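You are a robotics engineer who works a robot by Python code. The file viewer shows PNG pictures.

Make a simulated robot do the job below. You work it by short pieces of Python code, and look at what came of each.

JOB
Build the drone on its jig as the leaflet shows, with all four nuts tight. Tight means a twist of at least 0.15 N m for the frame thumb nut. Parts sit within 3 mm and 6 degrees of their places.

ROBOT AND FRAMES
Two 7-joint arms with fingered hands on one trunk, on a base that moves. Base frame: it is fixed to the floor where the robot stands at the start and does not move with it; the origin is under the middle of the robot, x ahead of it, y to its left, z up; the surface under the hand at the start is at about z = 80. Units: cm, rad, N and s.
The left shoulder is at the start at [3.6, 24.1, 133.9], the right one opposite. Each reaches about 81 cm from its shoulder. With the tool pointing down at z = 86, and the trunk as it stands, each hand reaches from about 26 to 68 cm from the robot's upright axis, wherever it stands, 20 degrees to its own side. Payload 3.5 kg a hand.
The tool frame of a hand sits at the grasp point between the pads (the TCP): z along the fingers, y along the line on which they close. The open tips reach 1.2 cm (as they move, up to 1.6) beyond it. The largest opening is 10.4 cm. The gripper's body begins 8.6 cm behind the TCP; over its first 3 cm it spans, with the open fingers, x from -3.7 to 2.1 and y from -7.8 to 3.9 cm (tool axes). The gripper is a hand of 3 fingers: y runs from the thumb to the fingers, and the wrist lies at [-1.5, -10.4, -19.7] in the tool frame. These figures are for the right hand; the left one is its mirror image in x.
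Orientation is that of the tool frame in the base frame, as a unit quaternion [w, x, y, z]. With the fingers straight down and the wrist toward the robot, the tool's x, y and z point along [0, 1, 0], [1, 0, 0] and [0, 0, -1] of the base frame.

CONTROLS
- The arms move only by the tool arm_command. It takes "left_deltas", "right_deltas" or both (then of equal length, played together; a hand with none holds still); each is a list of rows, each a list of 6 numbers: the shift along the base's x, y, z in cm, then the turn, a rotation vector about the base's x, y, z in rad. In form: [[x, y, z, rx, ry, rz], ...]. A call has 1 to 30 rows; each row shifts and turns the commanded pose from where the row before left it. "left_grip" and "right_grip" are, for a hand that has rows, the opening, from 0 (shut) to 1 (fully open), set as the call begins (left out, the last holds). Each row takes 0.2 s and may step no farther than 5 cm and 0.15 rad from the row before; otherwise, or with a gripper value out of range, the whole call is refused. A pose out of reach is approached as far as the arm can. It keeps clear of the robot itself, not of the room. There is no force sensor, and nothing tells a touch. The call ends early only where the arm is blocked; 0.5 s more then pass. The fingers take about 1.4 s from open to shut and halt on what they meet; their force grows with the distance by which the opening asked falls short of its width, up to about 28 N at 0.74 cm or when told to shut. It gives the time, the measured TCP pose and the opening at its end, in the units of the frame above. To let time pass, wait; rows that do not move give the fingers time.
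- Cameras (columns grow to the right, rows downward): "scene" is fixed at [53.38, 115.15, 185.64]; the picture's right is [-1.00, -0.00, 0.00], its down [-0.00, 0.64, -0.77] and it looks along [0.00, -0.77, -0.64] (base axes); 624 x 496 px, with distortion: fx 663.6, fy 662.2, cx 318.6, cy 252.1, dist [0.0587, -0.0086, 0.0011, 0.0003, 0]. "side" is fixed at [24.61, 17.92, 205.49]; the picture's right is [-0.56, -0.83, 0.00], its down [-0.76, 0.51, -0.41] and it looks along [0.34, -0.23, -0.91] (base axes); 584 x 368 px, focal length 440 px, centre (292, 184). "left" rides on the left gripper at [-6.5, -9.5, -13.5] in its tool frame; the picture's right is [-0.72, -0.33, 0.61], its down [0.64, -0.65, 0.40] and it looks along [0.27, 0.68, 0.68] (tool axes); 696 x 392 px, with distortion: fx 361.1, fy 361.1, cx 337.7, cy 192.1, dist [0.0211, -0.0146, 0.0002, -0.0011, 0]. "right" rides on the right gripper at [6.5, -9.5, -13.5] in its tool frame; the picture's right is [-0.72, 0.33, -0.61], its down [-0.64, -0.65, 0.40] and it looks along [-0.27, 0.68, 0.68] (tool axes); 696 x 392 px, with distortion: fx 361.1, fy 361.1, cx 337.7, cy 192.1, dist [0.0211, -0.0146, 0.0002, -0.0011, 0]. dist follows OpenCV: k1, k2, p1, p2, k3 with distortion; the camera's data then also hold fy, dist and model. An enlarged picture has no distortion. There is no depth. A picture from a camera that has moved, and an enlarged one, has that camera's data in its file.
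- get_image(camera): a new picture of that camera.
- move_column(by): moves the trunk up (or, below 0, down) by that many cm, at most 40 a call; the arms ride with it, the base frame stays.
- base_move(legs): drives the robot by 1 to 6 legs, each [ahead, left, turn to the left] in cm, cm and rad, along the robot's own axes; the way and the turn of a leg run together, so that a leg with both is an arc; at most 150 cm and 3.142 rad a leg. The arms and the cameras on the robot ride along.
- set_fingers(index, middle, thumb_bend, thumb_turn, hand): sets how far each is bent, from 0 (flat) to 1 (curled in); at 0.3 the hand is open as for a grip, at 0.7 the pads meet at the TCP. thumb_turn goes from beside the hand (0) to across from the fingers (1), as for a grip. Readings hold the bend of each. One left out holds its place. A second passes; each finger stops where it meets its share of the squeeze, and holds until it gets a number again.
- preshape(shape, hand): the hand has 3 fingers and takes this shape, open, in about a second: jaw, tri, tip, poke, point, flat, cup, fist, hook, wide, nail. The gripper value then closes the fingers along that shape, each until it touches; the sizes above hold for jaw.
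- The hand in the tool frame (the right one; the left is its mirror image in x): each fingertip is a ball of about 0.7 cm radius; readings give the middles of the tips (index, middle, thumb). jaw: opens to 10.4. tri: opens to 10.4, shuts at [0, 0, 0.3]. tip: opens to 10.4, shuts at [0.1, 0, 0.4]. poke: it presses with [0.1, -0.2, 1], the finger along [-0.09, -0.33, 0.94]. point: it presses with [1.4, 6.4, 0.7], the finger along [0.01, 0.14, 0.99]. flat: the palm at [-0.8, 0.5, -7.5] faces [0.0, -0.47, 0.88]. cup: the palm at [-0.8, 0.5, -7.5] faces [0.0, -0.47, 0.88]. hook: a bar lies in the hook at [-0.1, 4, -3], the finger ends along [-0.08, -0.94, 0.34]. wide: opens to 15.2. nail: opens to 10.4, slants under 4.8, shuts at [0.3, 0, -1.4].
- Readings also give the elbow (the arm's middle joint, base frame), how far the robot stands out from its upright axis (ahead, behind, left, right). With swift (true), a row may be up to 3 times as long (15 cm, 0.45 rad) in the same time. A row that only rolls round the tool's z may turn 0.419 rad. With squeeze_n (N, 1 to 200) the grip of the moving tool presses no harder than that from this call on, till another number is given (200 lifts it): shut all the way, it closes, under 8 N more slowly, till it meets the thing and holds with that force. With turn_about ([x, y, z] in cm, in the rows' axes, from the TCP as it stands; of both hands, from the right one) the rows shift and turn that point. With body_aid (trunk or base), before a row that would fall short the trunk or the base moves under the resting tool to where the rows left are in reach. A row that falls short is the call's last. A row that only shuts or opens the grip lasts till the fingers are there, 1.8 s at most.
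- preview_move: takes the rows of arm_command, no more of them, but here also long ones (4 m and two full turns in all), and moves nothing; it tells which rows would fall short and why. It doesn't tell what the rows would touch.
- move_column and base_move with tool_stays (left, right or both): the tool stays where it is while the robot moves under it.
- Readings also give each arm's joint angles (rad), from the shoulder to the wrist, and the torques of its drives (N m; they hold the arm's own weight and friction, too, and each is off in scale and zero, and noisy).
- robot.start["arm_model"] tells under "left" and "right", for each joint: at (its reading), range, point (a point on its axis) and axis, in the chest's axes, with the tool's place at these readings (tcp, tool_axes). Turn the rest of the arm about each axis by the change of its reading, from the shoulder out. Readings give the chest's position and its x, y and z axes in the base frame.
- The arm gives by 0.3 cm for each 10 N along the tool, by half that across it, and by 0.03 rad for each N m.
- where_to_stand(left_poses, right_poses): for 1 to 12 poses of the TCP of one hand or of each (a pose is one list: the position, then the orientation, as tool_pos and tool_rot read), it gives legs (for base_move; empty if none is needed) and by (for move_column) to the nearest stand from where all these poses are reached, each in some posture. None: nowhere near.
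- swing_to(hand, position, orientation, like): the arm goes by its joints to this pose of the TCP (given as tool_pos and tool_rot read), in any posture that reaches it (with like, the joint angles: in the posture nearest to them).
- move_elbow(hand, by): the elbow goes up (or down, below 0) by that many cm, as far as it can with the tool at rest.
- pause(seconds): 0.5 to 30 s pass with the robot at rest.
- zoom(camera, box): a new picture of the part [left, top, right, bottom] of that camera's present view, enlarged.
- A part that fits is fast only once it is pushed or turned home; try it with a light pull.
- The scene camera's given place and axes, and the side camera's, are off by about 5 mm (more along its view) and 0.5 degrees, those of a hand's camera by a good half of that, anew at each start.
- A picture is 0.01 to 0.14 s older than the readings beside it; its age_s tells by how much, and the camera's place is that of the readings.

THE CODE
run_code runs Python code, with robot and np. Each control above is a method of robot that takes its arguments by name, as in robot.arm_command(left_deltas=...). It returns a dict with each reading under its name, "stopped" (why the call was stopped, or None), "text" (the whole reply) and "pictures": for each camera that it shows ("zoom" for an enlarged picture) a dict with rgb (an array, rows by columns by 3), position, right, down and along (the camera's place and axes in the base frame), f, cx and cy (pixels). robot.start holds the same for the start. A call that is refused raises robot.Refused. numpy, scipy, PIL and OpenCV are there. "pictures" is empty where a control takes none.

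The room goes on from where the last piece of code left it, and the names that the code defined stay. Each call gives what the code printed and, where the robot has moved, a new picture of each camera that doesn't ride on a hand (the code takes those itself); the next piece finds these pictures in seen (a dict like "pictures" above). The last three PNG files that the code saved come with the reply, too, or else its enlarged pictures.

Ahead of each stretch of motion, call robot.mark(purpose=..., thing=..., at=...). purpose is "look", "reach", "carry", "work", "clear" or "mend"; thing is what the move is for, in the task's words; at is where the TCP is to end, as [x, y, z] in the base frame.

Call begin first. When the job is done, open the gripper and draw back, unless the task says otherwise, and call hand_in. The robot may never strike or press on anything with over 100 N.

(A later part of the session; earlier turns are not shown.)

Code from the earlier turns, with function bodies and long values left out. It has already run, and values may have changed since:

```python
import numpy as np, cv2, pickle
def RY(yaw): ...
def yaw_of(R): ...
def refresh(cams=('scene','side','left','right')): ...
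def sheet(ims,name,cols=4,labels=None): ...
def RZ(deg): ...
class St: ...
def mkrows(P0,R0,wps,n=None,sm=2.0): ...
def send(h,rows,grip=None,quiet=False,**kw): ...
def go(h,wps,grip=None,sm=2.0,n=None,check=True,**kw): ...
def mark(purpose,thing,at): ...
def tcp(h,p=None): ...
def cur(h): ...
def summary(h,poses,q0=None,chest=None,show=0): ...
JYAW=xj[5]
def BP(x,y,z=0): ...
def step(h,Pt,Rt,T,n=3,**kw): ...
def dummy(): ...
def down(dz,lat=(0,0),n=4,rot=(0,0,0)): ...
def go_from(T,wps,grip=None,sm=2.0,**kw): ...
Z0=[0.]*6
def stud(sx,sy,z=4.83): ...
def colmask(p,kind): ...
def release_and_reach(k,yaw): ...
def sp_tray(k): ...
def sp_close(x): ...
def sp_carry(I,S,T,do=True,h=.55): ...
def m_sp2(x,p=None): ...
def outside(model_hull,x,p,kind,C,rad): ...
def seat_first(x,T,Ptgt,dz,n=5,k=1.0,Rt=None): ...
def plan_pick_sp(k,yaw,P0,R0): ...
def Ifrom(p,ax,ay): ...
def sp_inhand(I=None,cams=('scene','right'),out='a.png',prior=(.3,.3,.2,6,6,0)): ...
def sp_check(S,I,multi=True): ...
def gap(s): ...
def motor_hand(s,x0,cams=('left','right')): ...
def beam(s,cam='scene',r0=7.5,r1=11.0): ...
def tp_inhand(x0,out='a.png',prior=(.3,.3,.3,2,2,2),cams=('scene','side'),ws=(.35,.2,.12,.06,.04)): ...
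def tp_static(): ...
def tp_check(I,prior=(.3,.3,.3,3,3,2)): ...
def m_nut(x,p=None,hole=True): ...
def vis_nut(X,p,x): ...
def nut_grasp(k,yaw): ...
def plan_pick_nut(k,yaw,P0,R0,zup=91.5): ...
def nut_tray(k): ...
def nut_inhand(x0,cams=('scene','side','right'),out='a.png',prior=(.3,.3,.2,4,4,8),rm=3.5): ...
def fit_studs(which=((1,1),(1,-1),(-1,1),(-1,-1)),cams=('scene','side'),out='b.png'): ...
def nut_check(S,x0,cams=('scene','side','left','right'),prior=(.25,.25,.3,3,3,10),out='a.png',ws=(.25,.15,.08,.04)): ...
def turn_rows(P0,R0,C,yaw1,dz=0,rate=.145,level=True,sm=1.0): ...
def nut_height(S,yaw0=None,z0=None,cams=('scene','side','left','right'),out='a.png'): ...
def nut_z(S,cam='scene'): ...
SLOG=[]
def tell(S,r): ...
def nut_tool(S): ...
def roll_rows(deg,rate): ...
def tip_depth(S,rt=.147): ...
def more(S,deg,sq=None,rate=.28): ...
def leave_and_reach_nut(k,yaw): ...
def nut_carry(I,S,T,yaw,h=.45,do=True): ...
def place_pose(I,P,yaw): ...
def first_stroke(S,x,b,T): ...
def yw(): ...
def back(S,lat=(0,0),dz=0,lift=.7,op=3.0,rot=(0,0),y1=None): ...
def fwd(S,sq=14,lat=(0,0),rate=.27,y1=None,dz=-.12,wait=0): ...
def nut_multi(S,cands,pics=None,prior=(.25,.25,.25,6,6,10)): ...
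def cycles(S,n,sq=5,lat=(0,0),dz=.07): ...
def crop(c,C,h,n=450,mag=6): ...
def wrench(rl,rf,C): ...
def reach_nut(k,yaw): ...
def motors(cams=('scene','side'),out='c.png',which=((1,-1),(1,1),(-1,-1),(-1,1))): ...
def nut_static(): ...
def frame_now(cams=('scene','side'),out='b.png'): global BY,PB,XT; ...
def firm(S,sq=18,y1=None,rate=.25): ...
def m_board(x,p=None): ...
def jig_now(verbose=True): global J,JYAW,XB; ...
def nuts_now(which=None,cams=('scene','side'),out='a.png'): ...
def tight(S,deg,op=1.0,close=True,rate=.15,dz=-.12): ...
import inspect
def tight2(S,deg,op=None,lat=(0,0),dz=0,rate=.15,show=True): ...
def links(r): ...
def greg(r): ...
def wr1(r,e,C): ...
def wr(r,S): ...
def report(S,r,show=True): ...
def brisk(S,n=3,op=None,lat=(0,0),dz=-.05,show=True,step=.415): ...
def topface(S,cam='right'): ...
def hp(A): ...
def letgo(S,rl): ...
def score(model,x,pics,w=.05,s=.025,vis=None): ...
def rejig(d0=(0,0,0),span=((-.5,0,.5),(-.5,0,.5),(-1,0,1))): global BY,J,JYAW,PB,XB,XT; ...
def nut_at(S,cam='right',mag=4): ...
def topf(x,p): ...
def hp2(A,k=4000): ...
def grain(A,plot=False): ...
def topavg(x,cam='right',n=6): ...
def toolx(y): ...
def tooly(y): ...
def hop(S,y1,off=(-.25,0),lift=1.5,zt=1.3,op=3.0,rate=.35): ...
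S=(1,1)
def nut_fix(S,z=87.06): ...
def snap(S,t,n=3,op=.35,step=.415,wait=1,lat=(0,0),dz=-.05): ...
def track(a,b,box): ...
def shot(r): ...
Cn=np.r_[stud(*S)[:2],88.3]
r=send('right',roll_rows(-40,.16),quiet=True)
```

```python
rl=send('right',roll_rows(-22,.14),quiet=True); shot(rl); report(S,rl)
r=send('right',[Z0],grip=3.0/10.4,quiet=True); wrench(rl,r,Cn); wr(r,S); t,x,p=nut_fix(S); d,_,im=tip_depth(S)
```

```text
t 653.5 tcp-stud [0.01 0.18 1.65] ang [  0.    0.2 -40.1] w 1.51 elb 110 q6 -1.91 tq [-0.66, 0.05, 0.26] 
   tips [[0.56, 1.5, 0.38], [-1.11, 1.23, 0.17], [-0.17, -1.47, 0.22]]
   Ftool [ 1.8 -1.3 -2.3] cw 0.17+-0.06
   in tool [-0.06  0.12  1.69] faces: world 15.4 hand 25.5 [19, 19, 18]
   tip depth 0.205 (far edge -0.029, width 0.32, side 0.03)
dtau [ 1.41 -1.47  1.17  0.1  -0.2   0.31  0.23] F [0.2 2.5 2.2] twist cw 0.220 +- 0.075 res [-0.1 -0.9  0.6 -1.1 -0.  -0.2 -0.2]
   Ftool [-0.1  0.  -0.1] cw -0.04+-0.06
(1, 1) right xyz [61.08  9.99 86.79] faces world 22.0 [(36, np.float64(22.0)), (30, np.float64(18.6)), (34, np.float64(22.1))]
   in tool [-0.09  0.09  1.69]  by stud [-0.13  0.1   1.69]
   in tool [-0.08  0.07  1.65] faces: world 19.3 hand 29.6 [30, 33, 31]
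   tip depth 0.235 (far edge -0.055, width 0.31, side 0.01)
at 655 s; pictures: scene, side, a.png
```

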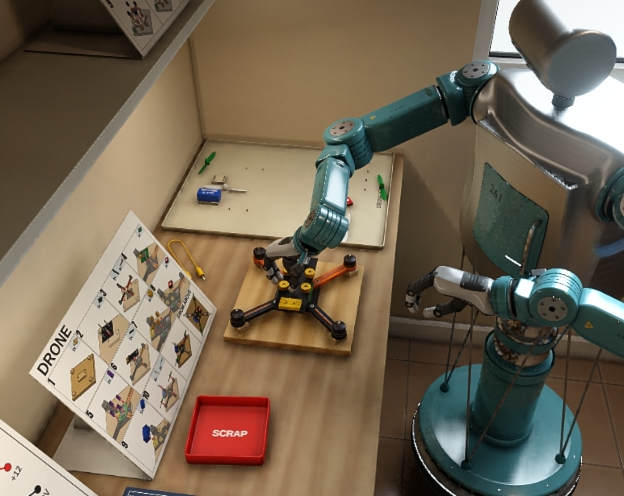

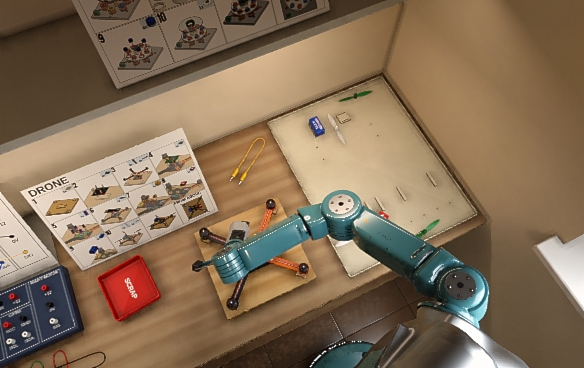

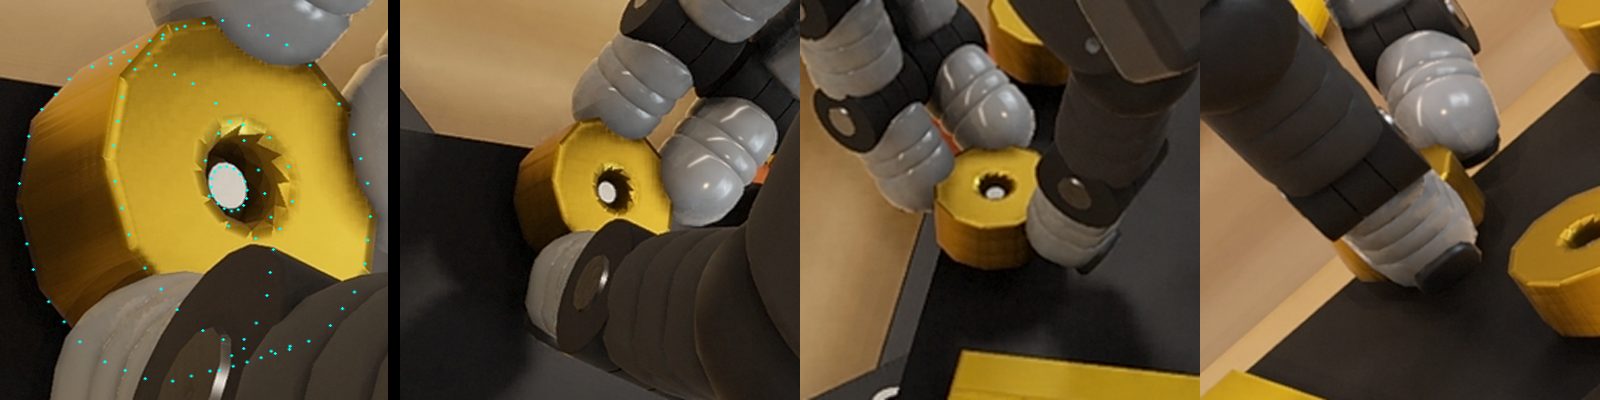

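```python
def back2(S,y1,t,lift=.4,want=(-.05,0.03,1.58)):
    P,R=cur('right'); l=R@np.r_[t[0]-want[0],t[1]-want[1],0]*0.5
    rows=[[float(l[0]),float(l[1]),lift,0,0,0]]+roll_rows(y1-yaw_of(R),.35)+[[0,0,float(want[2]-t[2])*.6-lift,0,0,0]]
    r=send('right',rows,grip=3.0/10.4,quiet=True); SLOG.append(('open',S,r)); tell(S,r); wr(r,S); return nut_fix(S)[0]
def stroke(S,t,deg,rate=.2,op=1.0,want=(-.05,0.03,1.58),show=True):
    P,R=cur('right'); l=R@np.r_[t[0]-want[0],t[1]-want[1],0]; l=np.clip(l,-.3,.3)
    r=send('right',[[float(l[0]),float(l[1]),float(np.clip(want[2]-t[2],-.3,.3)),0,0,0],Z0,Z0]+roll_rows(-deg,rate),quiet=True,grip=op/10.4,squeeze_n=200); SLOG.append(('shut',S,r)); report(S,r,show); return r
def release(S,rl):
    r=send('right',[Z0],grip=3.0/10.4,quiet=True); SLOG.append(('open',S,r)); wrench(rl,r,np.r_[stud(*S)[:2],88.3]); wr(r,S); return nut_fix(S)[0]
t=back2(S,20,t); dummy()
```

```text
t 656.7 tcp-stud [0.03 0.22 1.45] ang [-0.1  0.1 19.8] w 3.09 elb 112 q6 -1.26 tq [-0.6, 0.17, 0.13] 
   Ftool [ 0.1 -0.2 -0.5] cw 0.07+-0.06
(1, 1) right xyz [61.02 10.34 87.02] faces world 20.8 [(38, np.float64(20.8)), (35, np.float64(21.5)), (37, np.float64(20.7))]
   in tool [-0.03 -0.06  1.49]  by stud [-0.2  -0.1   1.49]
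at 657 s; pictures: scene, side, z.png
```

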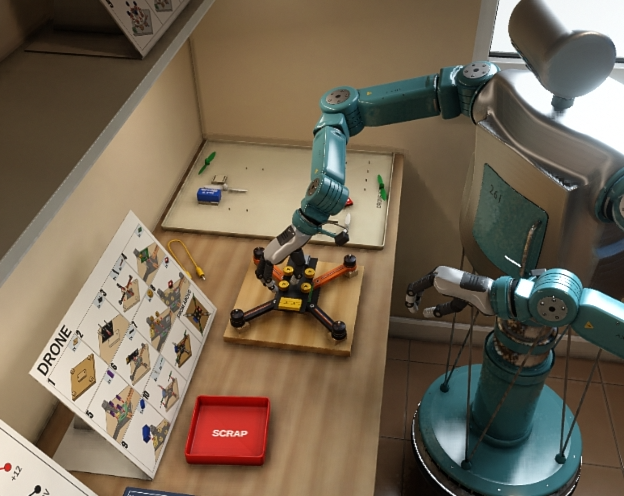

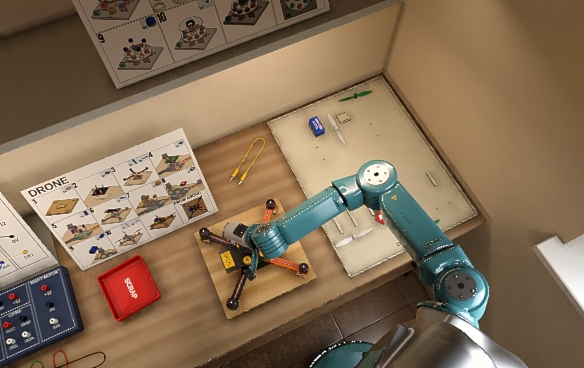

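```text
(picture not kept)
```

```python
rl=stroke(S,t,55,rate=.17,want=(-.05,0,1.6))
```

```text
t 659.1 tcp-stud [0.03 0.27 1.49] ang [  0.3   0.4 -34.9] w 1.41 elb 110 q6 -1.87 tq [-0.4, -0.72, 0.08] 
   tips [[0.63, 1.41, 0.36], [-1.1, 1.37, 0.38], [-0.19, -1.43, 0.29]]
   Ftool [-1.8  0.3 -0.6] cw 0.11+-0.06
   in tool [-0.06 -0.06  1.37] faces: world 21.5 hand 26.4 [15, 19, 18]
   tip depth 0.165 (far edge 0.005, width 0.30, side 0.02)
at 659 s; pictures: scene, side, a.png
```

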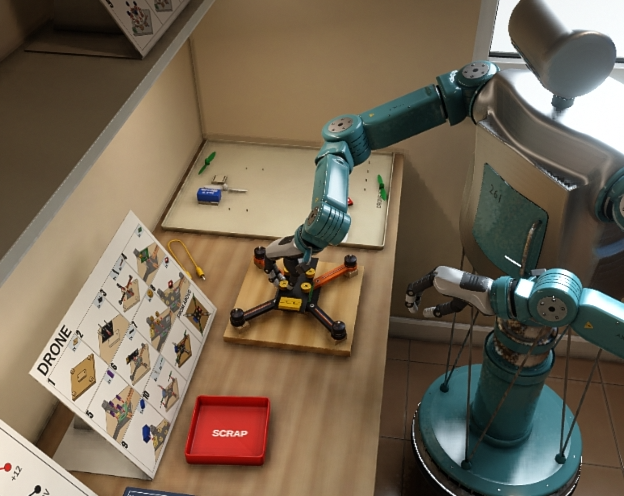

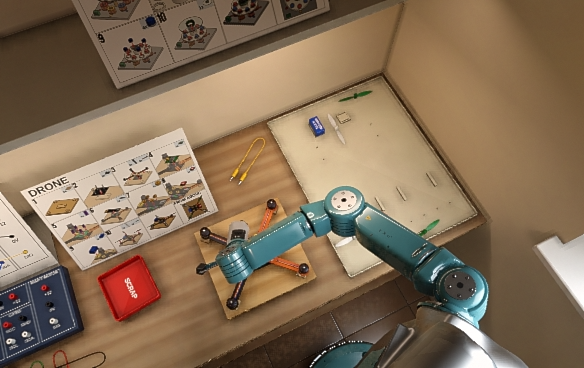

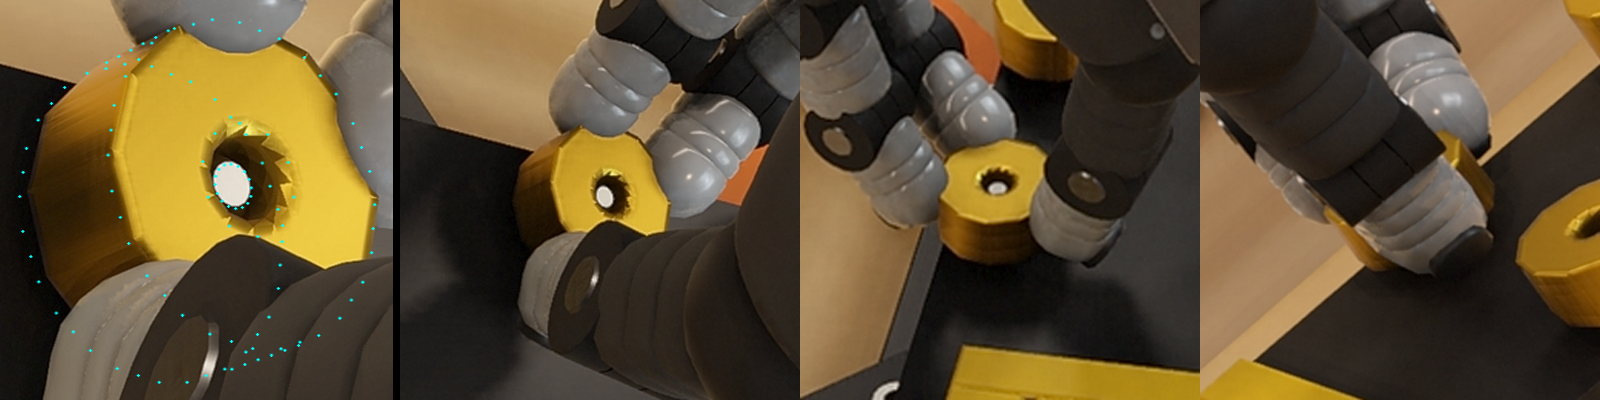

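```python
ra=robot.pause(seconds=.5); wr(ra,S); rb=robot.pause(seconds=.5); wr(rb,S)
def avg(*rs):
    o=dict(rs[0]); o['right_joint torques']=list(np.mean([r_['right_joint torques'] for r_ in rs],0)); return o
r=send('right',[Z0],grip=3.0/10.4,quiet=True); r2=robot.pause(seconds=.5); wr(r,S); wr(r2,S)
wrench(avg(rl,ra,rb),avg(r,r2),Cn); t,x,p=nut_fix(S); d,_,im=tip_depth(S); sheet([im],'a.png',1)
```

```text
Ftool [-1.1  0.3 -0.5] cw 0.13+-0.06
   Ftool [-0.4 -0.3 -0.6] cw 0.14+-0.06
   Ftool [ 0.1 -0.  -0.6] cw -0.03+-0.06
   Ftool [ 0.  -0.3 -0.8] cw -0.03+-0.06
dtau [-0.49  0.67 -0.12 -0.2   0.07 -0.33  0.09] F [-0.4 -1.1 -0.2] twist cw 0.152 +- 0.074 res [-0.3  0.2  0.2  0.3 -0.1 -0.   0. ]
(1, 1) right xyz [61.13  9.99 86.67] faces world 20.1 [(31, np.float64(20.1)), (31, np.float64(19.3)), (31, np.float64(18.9))]
   in tool [-0.1   0.08  1.52]  by stud [-0.21  0.15  1.52]
   in tool [-0.19  0.18  1.65] faces: world 19.3 hand 24.2 [30, 33, 34]
   tip depth 0.228 (far edge -0.050, width 0.31, side 0.02)
at 662 s; pictures: scene, side, a.png
```

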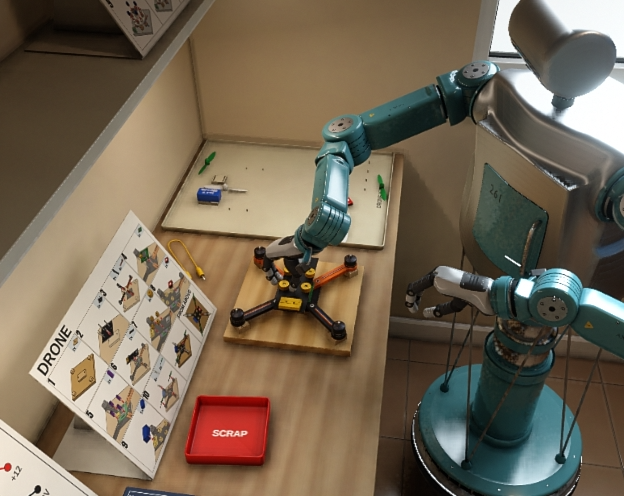

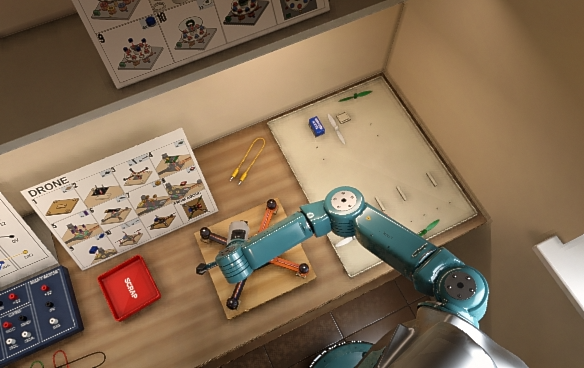

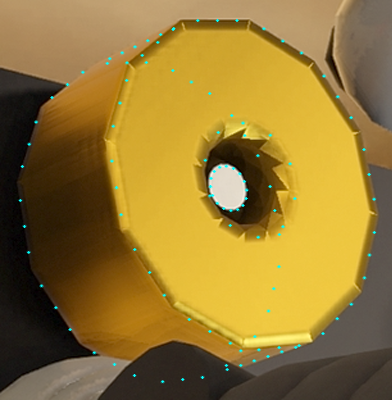

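```python
t=back2(S,15,t,want=(-.05,.03,1.85)); dummy()
```

```text
t 663.3 tcp-stud [0.04 0.23 1.99] ang [-0.4  0.4 14.9] w 2.91 elb 111 q6 -1.35 tq [-0.45, 0.19, 0.04] 
   Ftool [-0.   0.1  0.3] cw -0.02+-0.06
(1, 1) right xyz [61.14 10.19 87.18] faces world 18.2 [(28, np.float64(18.4)), (32, np.float64(18.0)), (32, np.float64(18.2))]
   in tool [-0.28  0.13  2.03]  by stud [-0.21 -0.08  2.03]
at 663 s; pictures: scene, side, z.png
```

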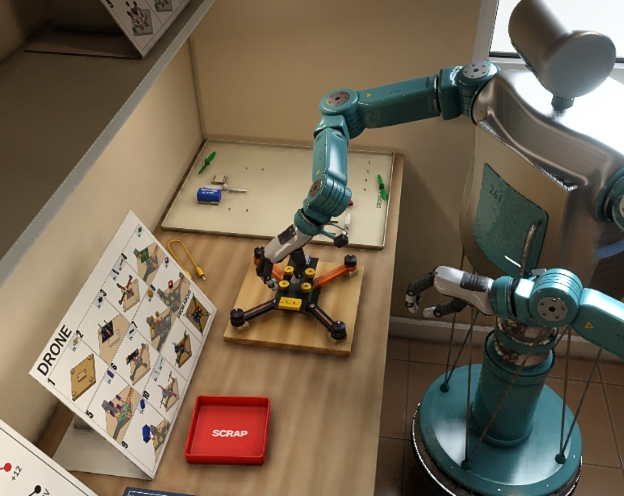

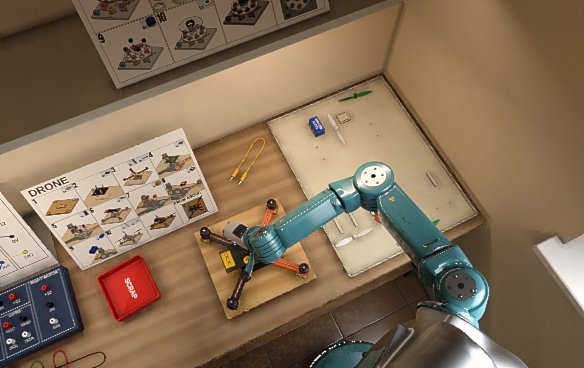

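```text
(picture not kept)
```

```python
def adjust(S,t,want=(-.05,.03,1.67),g=1.):
    P,R=cur('right'); l=R@np.r_[t[0]-want[0],t[1]-want[1],0]*g
    r=send('right',[[float(l[0]),float(l[1]),float(want[2]-t[2])*g,0,0,0]],quiet=True); tell(S,r); return nut_fix(S)[0]
t=adjust(S,t,g=.9); dummy()
```

```text
t 663.8 tcp-stud [ 0.1  -0.16  1.58] ang [-0.4  0.4 14.8] w 2.91 elb 112 q6 -1.34 tq [-0.59, 0.23, 0.1] 
(1, 1) right xyz [61.12 10.02 87.03] faces world 17.9 [(30, np.float64(20.5)), (34, np.float64(17.9)), (34, np.float64(18.0))]
   in tool [0.02 0.02 1.61]  by stud [ 0.18 -0.04  1.61]
at 664 s; pictures: scene, side, z.png
```

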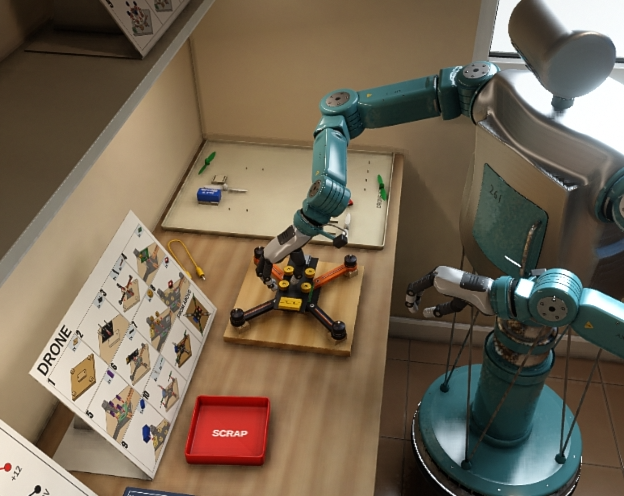

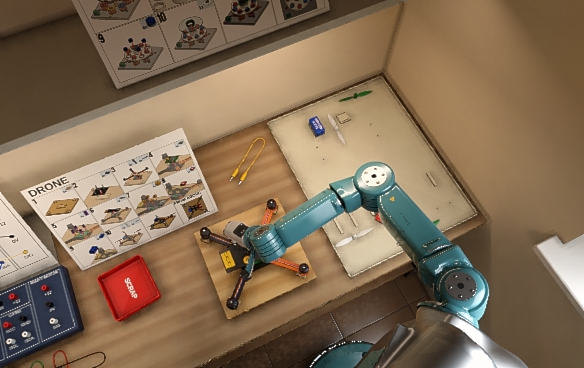

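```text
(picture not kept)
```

```python
rf0=St.r
rl=stroke(S,t,25,rate=.13,op=.85,want=(-.04,.02,1.69)); wrench(rl,rf0,Cn)
```

```text
t 665.9 tcp-stud [ 0.01 -0.23  2.09] ang [  0.   -0.1 -10.3] w 0.83 elb 111 q6 -1.65 tq [0.75, 0.83, 0.07] 
   tips [[0.53, 0.82, 0.23], [-1.05, 0.81, 0.16], [-0.65, -0.74, 0.02]]
   Ftool [ 3.2 -2.1  8.8] cw -0.01+-0.06
   in tool [ 0.24 -0.2   1.24] faces: world 18.7 hand 29.0 [14, 17, 19]
   tip depth -0.130 (far edge 0.260, width 0.63, side 0.17)
dtau [-3.58 -2.97 -2.02 -0.16  1.34  0.6  -0.03] F [-2.1  2.8 -7.6] twist cw 0.023 +- 0.073 res [ 1.  -2.3  0.1 -2.3  0.7 -0.4 -0.3]
at 666 s; pictures: scene, side, a.png
```

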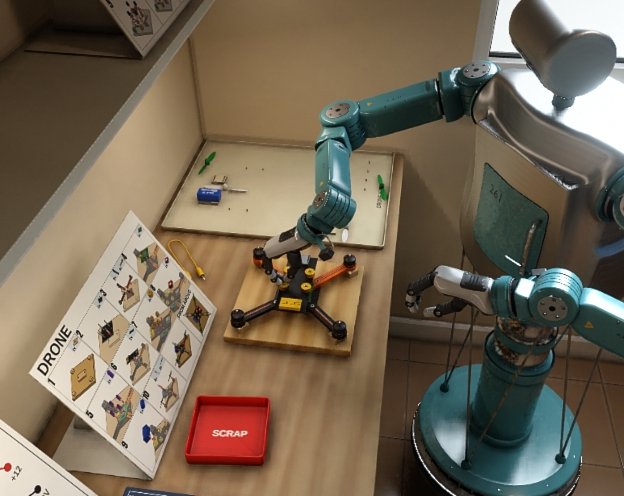

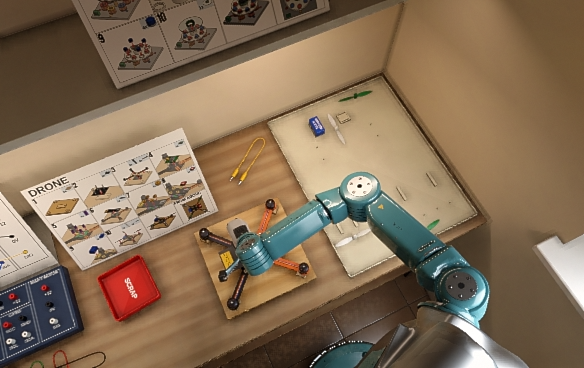

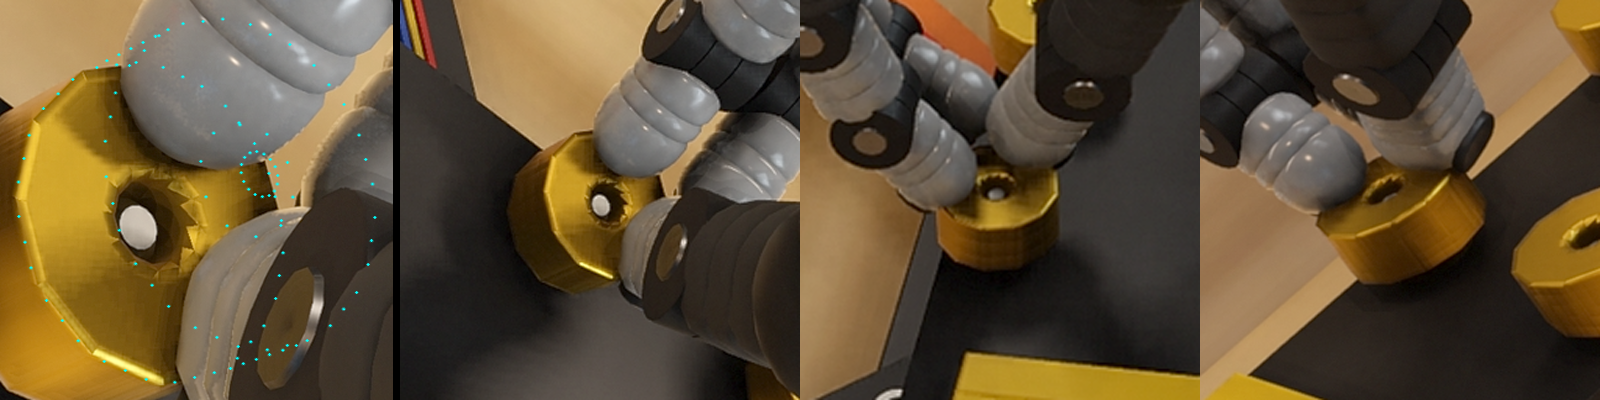

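```python
mark('mend','frame thumb nut',list(np.r_[stud(*S)[:2],88.63]))
r=send('right',[[0,0,.4,0,0,0]]+roll_rows(38,.3)+[[0,0,-.48,0,0,0]],grip=3.0/10.4,quiet=True); tell(S,r); pics=rejig((0,0,0),((0,),(0,),(0,))); t,x,p=nut_fix(S); d,_,im=tip_depth(S); dummy()
```

```text
t 667.5 tcp-stud [-0.04  0.15  1.55] ang [-0.4 -0.  27.8] w 3.16 elb 112 q6 -1.16 tq [-0.51, 0.31, 0.12] 
[(159, array([58.26,  8.22, -9.17]))]
jig moved in all [0.68 0.13] -0.77
(1, 1) right xyz [60.89 10.4  87.14] faces world 20.3 [(37, np.float64(20.2)), (38, np.float64(20.3)), (37, np.float64(19.8))]
   in tool [0.08 0.04 1.59]  by stud [-0.14 -0.03  1.59]
   in tool [ 0.13 -0.05  1.48] faces: world 20.4 hand 22.6 [37, 37, 36]
   tip depth 0.251 (far edge -0.070, width 0.30, side 0.01)
at 668 s; pictures: scene, side, z.png
```

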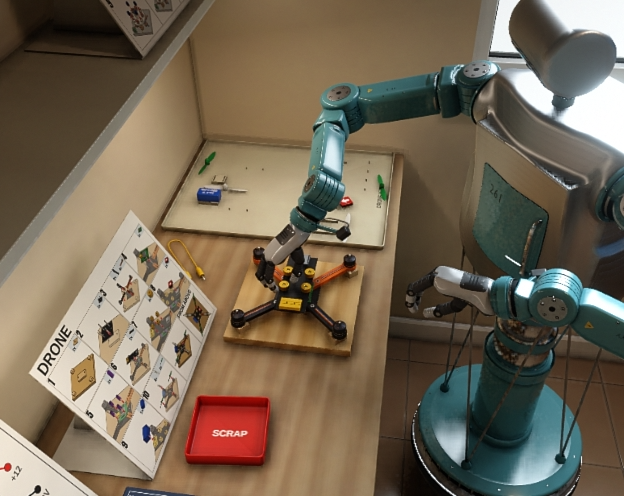

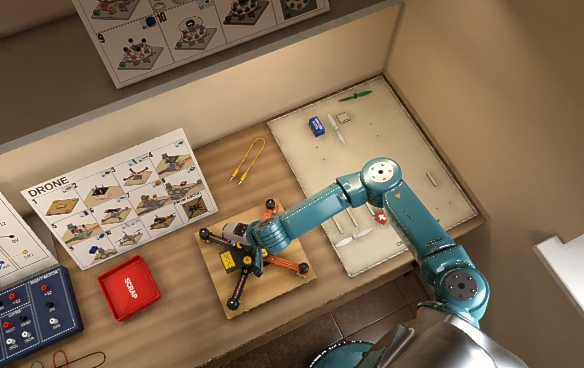

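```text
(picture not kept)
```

```python
mark('work','frame thumb nut',list(np.r_[stud(*S)[:2],88.63]))
rf0=St.r
rl=stroke(S,t,25,rate=.13,op=1.0,want=(-.04,.04,1.57))
```

```text
t 669.6 tcp-stud [-0.01  0.67  1.75] ang [0.1 0.3 3. ] w 1.36 elb 111 q6 -1.49 tq [-0.15, -1.99, -0.27] 
   tips [[0.55, 0.64, 0.13], [-1.09, 1.57, 0.42], [0.66, -0.46, 0.04]]
   Ftool [-8.8 -1.7  0.1] cw 0.07+-0.06
   in tool [0.01 0.18 1.24] faces: world 0.0 hand 27.0 [3, 3, 3]
   tip depth -0.167 (far edge 0.295, width 0.62, side -0.09)
at 670 s; pictures: scene, side, a.png
```

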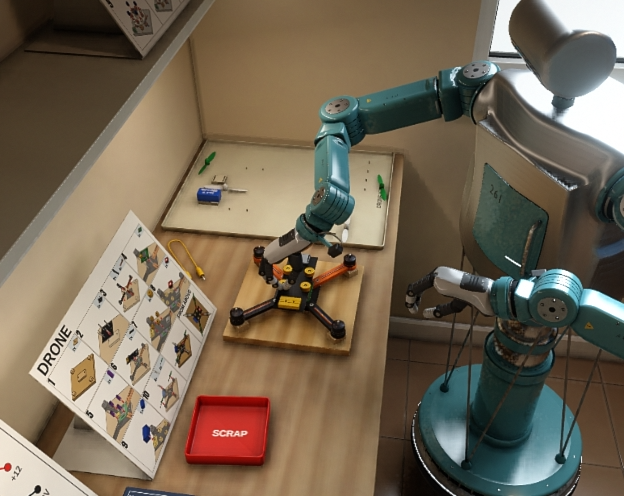

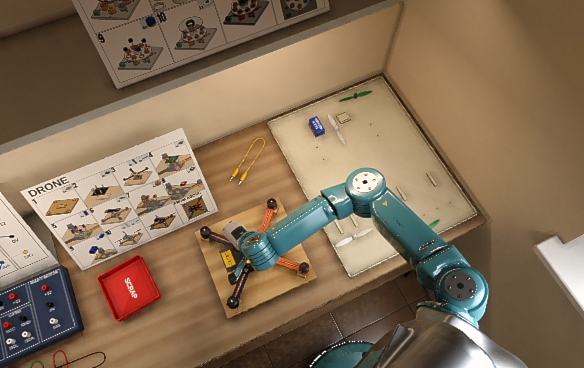

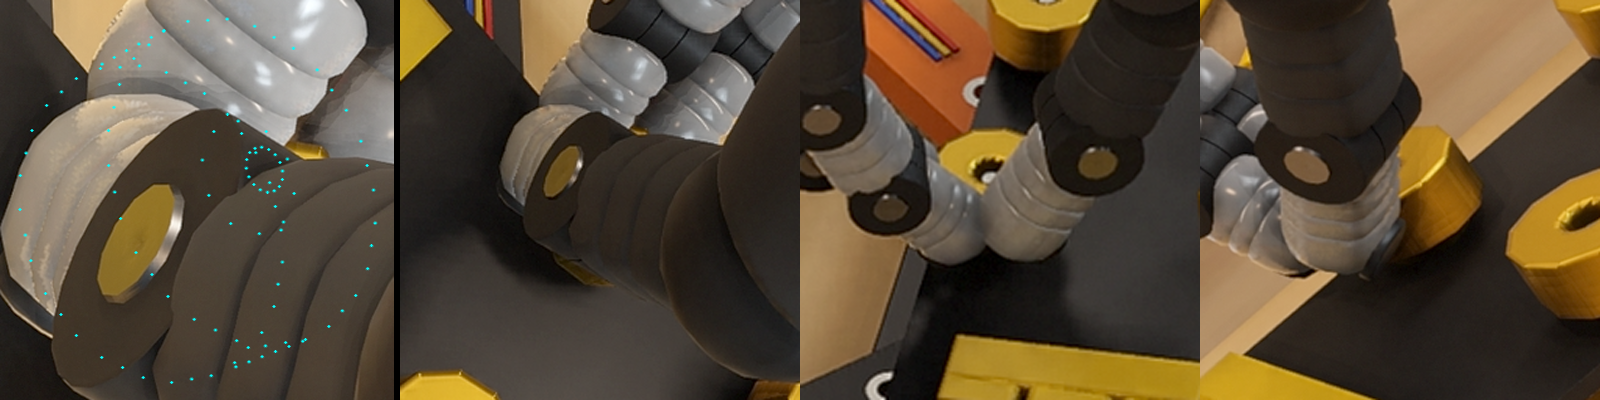

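```python
mark('clear','frame thumb nut',list(np.r_[stud(*S)[:2],90]))
r=send('right',[Z0,Z0,[0,0,.7,0,0,0],[0,0,.5,0,0,0]],grip=3.0/10.4,quiet=True); tell(S,r); pics=rejig((0,-.3,0),((0,),(-.2,.2),(0,))); t,x,p=nut_fix(S); o=nuts_now(out='b.png'); MOT=motors()
```

```text
t 671.4 tcp-stud [-0.04  0.11  2.64] ang [-0.3  0.3  2.8] w 3.04 elb 112 q6 -1.51 tq [-0.48, 0.02, 0.03] 
[(168, array([58.36,  8.02, -9.58])), (167, array([58.36,  8.02, -9.57]))]
jig moved in all [ 0.78 -0.08] -1.18
(1, 1) right xyz [61.1   9.94 86.9 ] faces world 18.3 [(24, np.float64(19.4)), (29, np.float64(18.3)), (28, np.float64(18.6))]
   in tool [-0.26  0.02  2.68]  by stud [-0.33  0.15  2.68]
(1, 1) z 87.030 over plate -0.065 faces 27.2 xy [ 0.07 -0.03] 39
(1, -1) z 87.079 over plate -0.004 faces 13.6 xy [0.05 0.01] 36
(-1, 1) z 87.094 over plate -0.014 faces 1.8 xy [ 0.06 -0.01] 47
(-1, -1) z 87.068 over plate -0.028 faces 17.8 xy [0.06 0.01] 39
(1, -1) [67.38 -4.02 84.37] vs jig: ccw 0.34 radial 0.01 | vs plate: ccw 0.45 radial 0.01 75
(1, 1) [70.87 16.39 84.35] vs jig: ccw -0.42 radial 0.03 | vs plate: ccw -0.36 radial 0.08 87
(-1, -1) [46.42 -0.98 84.34] vs jig: ccw 0.38 radial -0.03 | vs plate: ccw 0.44 radial -0.09 89
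(-1, 1) [49.62 20.18 84.34] vs jig: ccw 0.09 radial -0.00 | vs plate: ccw 0.09 radial -0.00 90
at 671 s; pictures: scene, side, b.png, c.png
```

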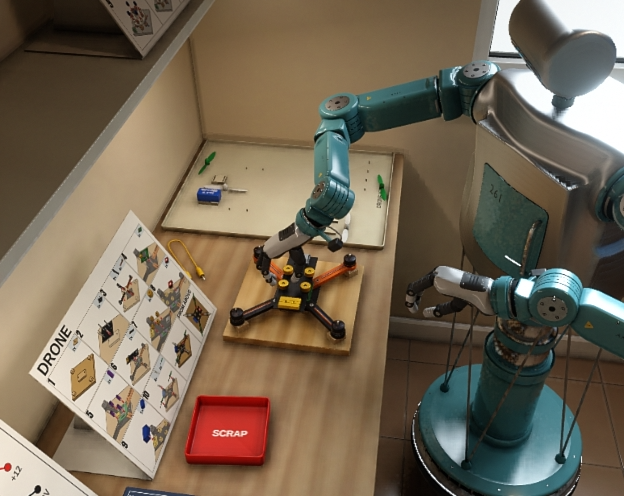

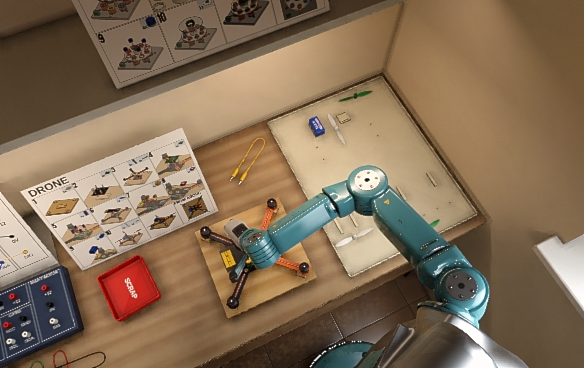

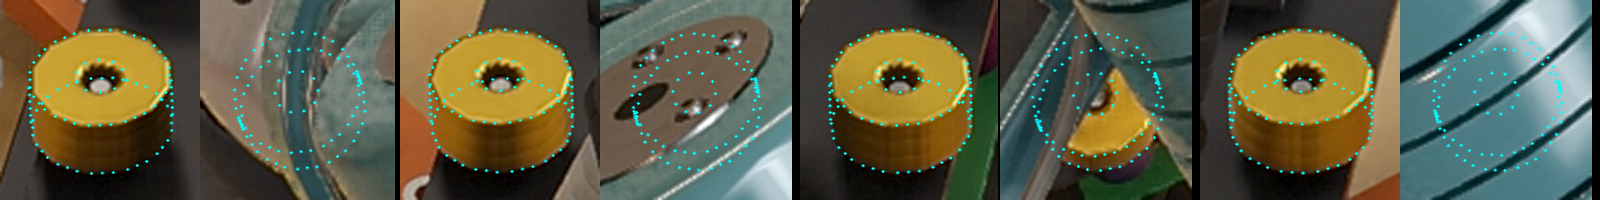

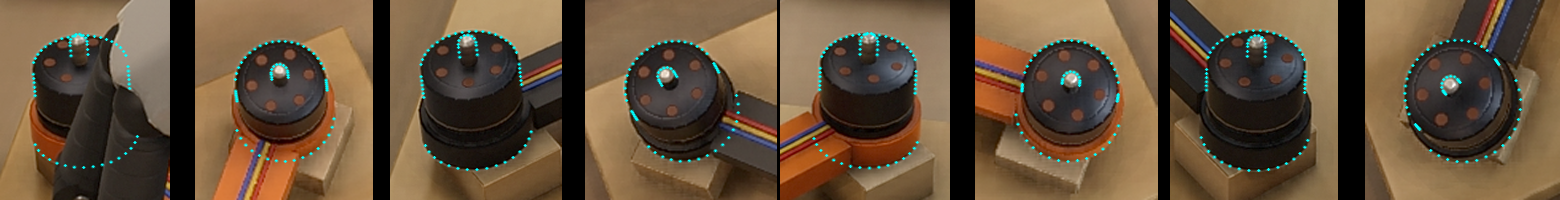

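```python
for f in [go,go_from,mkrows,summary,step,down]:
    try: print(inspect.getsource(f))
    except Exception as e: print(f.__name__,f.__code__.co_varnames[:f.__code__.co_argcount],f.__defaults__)
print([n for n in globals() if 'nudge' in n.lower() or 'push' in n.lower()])
dummy()
```

```text
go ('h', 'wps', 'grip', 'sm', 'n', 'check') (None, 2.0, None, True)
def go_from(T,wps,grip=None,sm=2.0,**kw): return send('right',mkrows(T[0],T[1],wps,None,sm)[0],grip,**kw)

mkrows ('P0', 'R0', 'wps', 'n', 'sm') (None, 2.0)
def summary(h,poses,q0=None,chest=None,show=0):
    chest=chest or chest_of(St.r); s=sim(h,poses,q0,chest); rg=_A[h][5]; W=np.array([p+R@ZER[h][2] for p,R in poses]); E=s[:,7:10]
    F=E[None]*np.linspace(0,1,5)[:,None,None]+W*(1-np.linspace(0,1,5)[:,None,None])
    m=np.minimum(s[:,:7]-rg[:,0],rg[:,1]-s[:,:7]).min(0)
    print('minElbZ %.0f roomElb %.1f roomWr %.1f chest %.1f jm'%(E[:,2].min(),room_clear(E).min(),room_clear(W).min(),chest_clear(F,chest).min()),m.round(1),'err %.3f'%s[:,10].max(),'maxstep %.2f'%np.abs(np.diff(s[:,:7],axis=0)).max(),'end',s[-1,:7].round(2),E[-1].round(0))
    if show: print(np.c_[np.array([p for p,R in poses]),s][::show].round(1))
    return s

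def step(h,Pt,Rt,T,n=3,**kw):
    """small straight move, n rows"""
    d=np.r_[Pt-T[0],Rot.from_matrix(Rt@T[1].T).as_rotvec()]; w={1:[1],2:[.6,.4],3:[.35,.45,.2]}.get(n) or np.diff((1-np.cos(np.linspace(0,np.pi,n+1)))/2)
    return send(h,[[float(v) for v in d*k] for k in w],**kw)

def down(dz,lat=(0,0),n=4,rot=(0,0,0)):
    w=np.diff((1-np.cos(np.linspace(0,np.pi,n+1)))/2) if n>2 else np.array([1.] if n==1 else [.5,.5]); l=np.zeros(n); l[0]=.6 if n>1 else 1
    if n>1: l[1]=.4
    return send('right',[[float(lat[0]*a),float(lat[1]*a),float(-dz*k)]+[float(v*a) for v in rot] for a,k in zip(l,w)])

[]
at 671 s; pictures: z.png
```

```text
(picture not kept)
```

```python
import dis
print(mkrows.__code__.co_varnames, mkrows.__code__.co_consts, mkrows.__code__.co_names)
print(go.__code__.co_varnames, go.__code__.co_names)
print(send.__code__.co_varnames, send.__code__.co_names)
P,R=cur('right')
o=mkrows(P,R,[(P+[0,0,2],R),(P+[10,5,2],RY(20)),(P+[10,5,-2],RY(20))])
print(type(o),len(o)); print(np.round(o[0],2)); print(type(o[1]),len(o[1]))
dummy()
```

```text
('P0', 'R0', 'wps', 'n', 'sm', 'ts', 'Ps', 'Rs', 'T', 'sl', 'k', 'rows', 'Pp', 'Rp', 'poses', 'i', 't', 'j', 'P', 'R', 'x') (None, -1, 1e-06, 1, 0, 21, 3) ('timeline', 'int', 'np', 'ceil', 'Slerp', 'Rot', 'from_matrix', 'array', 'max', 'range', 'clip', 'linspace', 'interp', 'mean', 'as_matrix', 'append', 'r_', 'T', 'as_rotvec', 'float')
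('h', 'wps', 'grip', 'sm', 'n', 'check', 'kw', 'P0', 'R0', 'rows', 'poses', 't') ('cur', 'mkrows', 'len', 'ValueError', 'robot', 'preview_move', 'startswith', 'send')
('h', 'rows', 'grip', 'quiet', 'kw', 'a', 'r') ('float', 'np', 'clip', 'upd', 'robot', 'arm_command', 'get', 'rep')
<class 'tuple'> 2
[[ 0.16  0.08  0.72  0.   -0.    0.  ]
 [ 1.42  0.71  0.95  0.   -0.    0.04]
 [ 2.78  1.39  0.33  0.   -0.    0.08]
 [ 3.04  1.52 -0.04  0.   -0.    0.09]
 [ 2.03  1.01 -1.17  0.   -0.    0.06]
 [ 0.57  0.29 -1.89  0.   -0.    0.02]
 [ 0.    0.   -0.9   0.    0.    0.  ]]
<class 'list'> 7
at 671 s; pictures: z.png
```

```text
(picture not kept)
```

```python
def mtan(s): return RZ(JYAW)@np.array([-s[1],s[0],0])/np.sqrt(2)
def mnom(s): a=15/np.sqrt(2); return BP(s[0]*a,s[1]*a,0)
FT={'index':(np.array([.6,2.2,.37]),.7),'thumb':(np.array([0,-2.3,.3]),.8)}
def nudge_pose(s,fing,yaw,gap):
    off=(MOT[s]-mnom(s))@mtan(s); d=-np.sign(off)*mtan(s); o,rb=FT[fing]; B=np.r_[(MOT[s]-d*(1.39+rb+gap))[:2],85.5]; return B-RY(yaw)@o,d,off
def nudge_gap(s,fing,r):
    T=tcp('right'); k={'index':0,'thumb':2}[fing]; B=T[0]+T[1]@FT[fing][0]; g=np.linalg.norm((B-MOT[s])[:2])-1.39-FT[fing][1]; print('gap %.2f ball z %.2f'%(g,B[2])); return g
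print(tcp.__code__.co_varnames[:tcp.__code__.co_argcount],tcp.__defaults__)
s=(1,1); Pn,dn,off=nudge_pose(s,'index',5,.45); P,R=cur('right')
rows,poses=mkrows(P,R,[(P+[0,0,1.0],R),(np.r_[Pn[:2],90.3],RY(5)),(np.r_[Pn[:2],87.5],RY(5)),(Pn,RY(5))],None,1.5)
print(np.array([p for p,_ in poses]).round(1).tolist(),off); _=summary('right',poses); dummy()
```

```text
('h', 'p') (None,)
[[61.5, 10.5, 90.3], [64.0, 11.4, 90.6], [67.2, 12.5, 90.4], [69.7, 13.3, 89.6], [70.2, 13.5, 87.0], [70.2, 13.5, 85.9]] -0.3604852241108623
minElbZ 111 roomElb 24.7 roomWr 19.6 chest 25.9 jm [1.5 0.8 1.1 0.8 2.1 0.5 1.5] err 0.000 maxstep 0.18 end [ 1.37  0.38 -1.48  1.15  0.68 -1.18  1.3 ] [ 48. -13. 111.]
at 671 s; pictures: z.png
```

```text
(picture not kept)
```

```python
mark('reach','black arm',list(Pn))
rows,poses=mkrows(P,R,[(P+[0,0,1.0],R),(np.r_[Pn[:2],90.3],RY(5)),(np.r_[Pn[:2],87.5],RY(5)),(Pn,RY(5))],9,1.5)
r=send('right',rows,quiet=True); g=nudge_gap(s,'index',r); refresh(); C=np.r_[MOT[s][:2],85.5]
sheet([crop('scene',C,4,450),crop('side',C,4,450),crop('right',C,4,450)],'a.png',3)
```

```text
gap 0.47 ball z 85.47
at 674 s; pictures: scene, side, a.png
```

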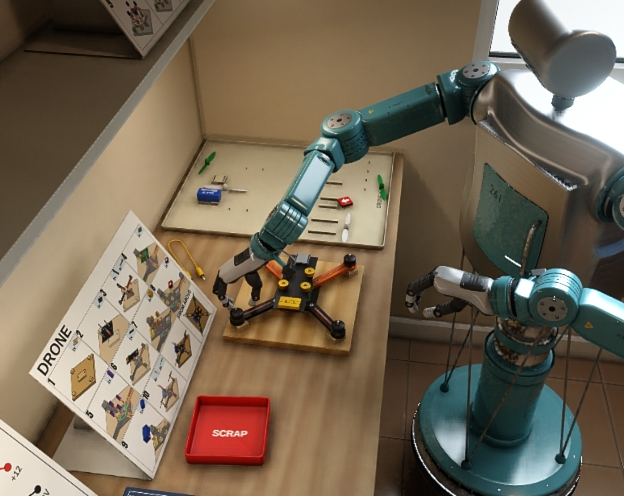

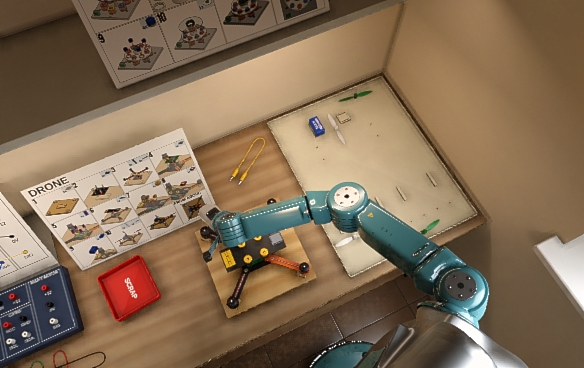

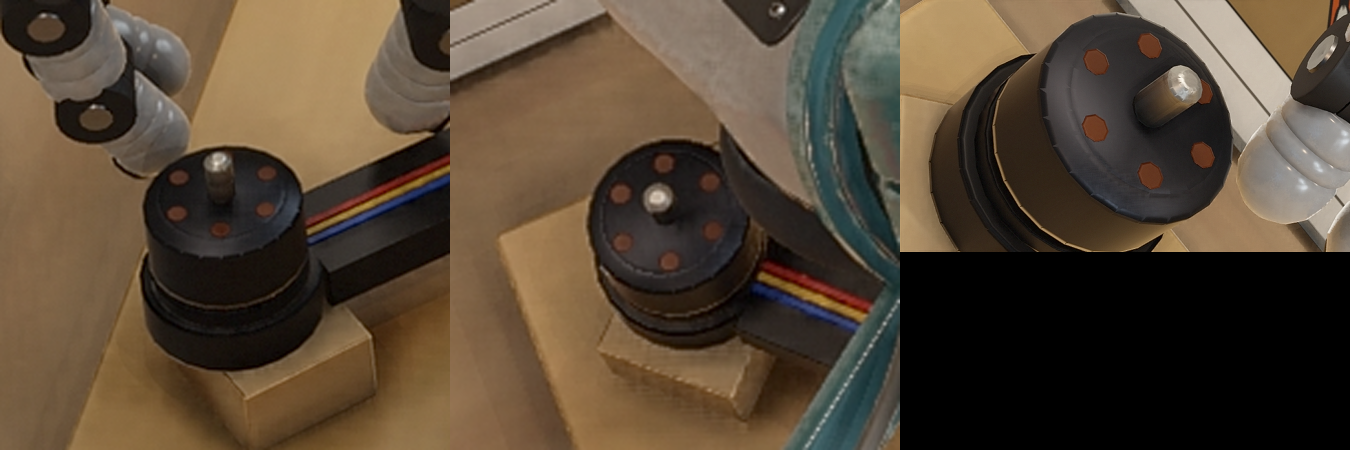

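```python
def push(dn,L,n=3):
    w={1:[1],2:[.6,.4],3:[.4,.4,.2]}[n]; return send('right',[[float(dn[0]*L*k),float(dn[1]*L*k),0,0,0,0] for k in w],quiet=True)
mark('work','black arm',list(Pn+dn*.83))
rf0=r; r=push(dn,g+.37); nudge_gap(s,'index',r); wrench(r,rf0,C); M2=motors()
```

```text
gap -0.22 ball z 85.60
dtau [-0.06 -1.23 -0.15 -0.05  0.08 -0.04  0.04] F [-0.4  0.5 -0.3] twist cw 0.083 +- 0.077 res [ 0.3 -1.7 -0.3 -0.8 -0.3 -0.6 -0.1]
(1, -1) [67.36 -4.01 84.4 ] vs jig: ccw 0.33 radial -0.00 | vs plate: ccw 0.44 radial -0.01 53
(1, 1) [70.87 16.39 84.35] vs jig: ccw -0.42 radial 0.03 | vs plate: ccw -0.36 radial 0.08 84
(-1, -1) [46.42 -0.98 84.34] vs jig: ccw 0.38 radial -0.03 | vs plate: ccw 0.44 radial -0.08 93
(-1, 1) [49.62 20.18 84.34] vs jig: ccw 0.09 radial -0.00 | vs plate: ccw 0.09 radial -0.00 93
at 674 s; pictures: scene, side, c.png
```

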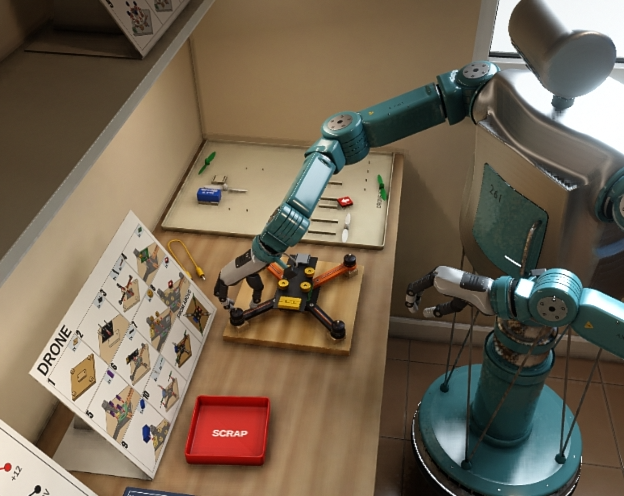

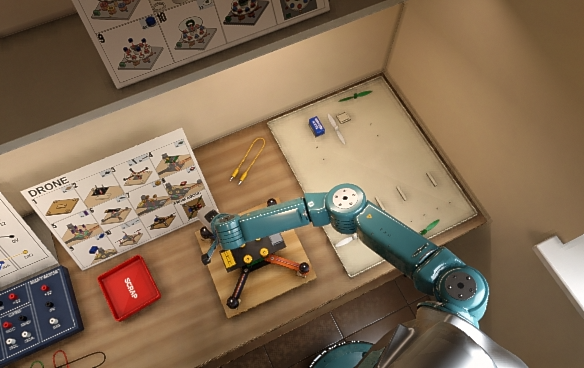

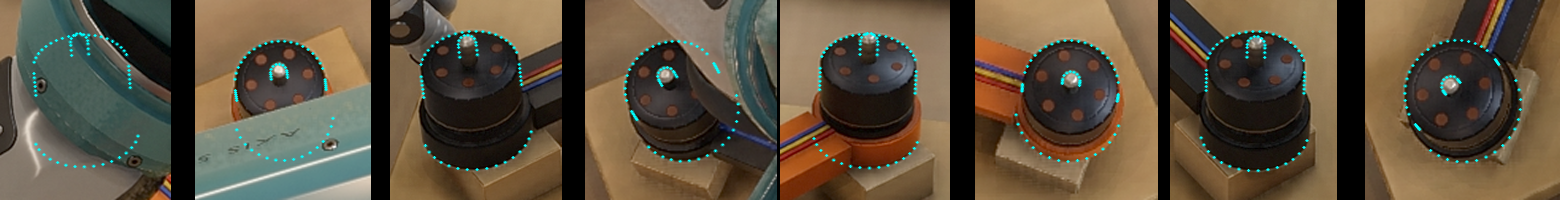

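```python
refresh(); a=crop('right',C+[.7,-1,0],2.5,600)
r=push(dn,.33,2); nudge_gap(s,'index',r); wrench(r,rf0,C); M2=motors(which=((1,1),(-1,1),(-1,-1)),out='c.png'); refresh(); sheet([a,crop('right',C+[.7,-1,0],2.5,600)],'a.png',2)
```

```text
gap -0.62 ball z 85.39
dtau [-0.65 -2.07  0.08  0.12  0.35  0.12  0.02] F [-1.   1.4 -1. ] twist cw 0.066 +- 0.077 res [ 0.2 -1.9  0.6 -1.4  0.  -0.5 -0.2]
(1, 1) [70.69 16.73 84.33] vs jig: ccw -0.04 radial 0.08 | vs plate: ccw 0.02 radial 0.13 82
(-1, 1) [49.41 20.15 84.35] vs jig: ccw 0.27 radial 0.09 | vs plate: ccw 0.28 radial 0.09 92
(-1, -1) [46.57 -1.08 84.35] vs jig: ccw 0.55 radial -0.10 | vs plate: ccw 0.61 radial -0.15 90
at 676 s; pictures: scene, side, c.png, a.png
```

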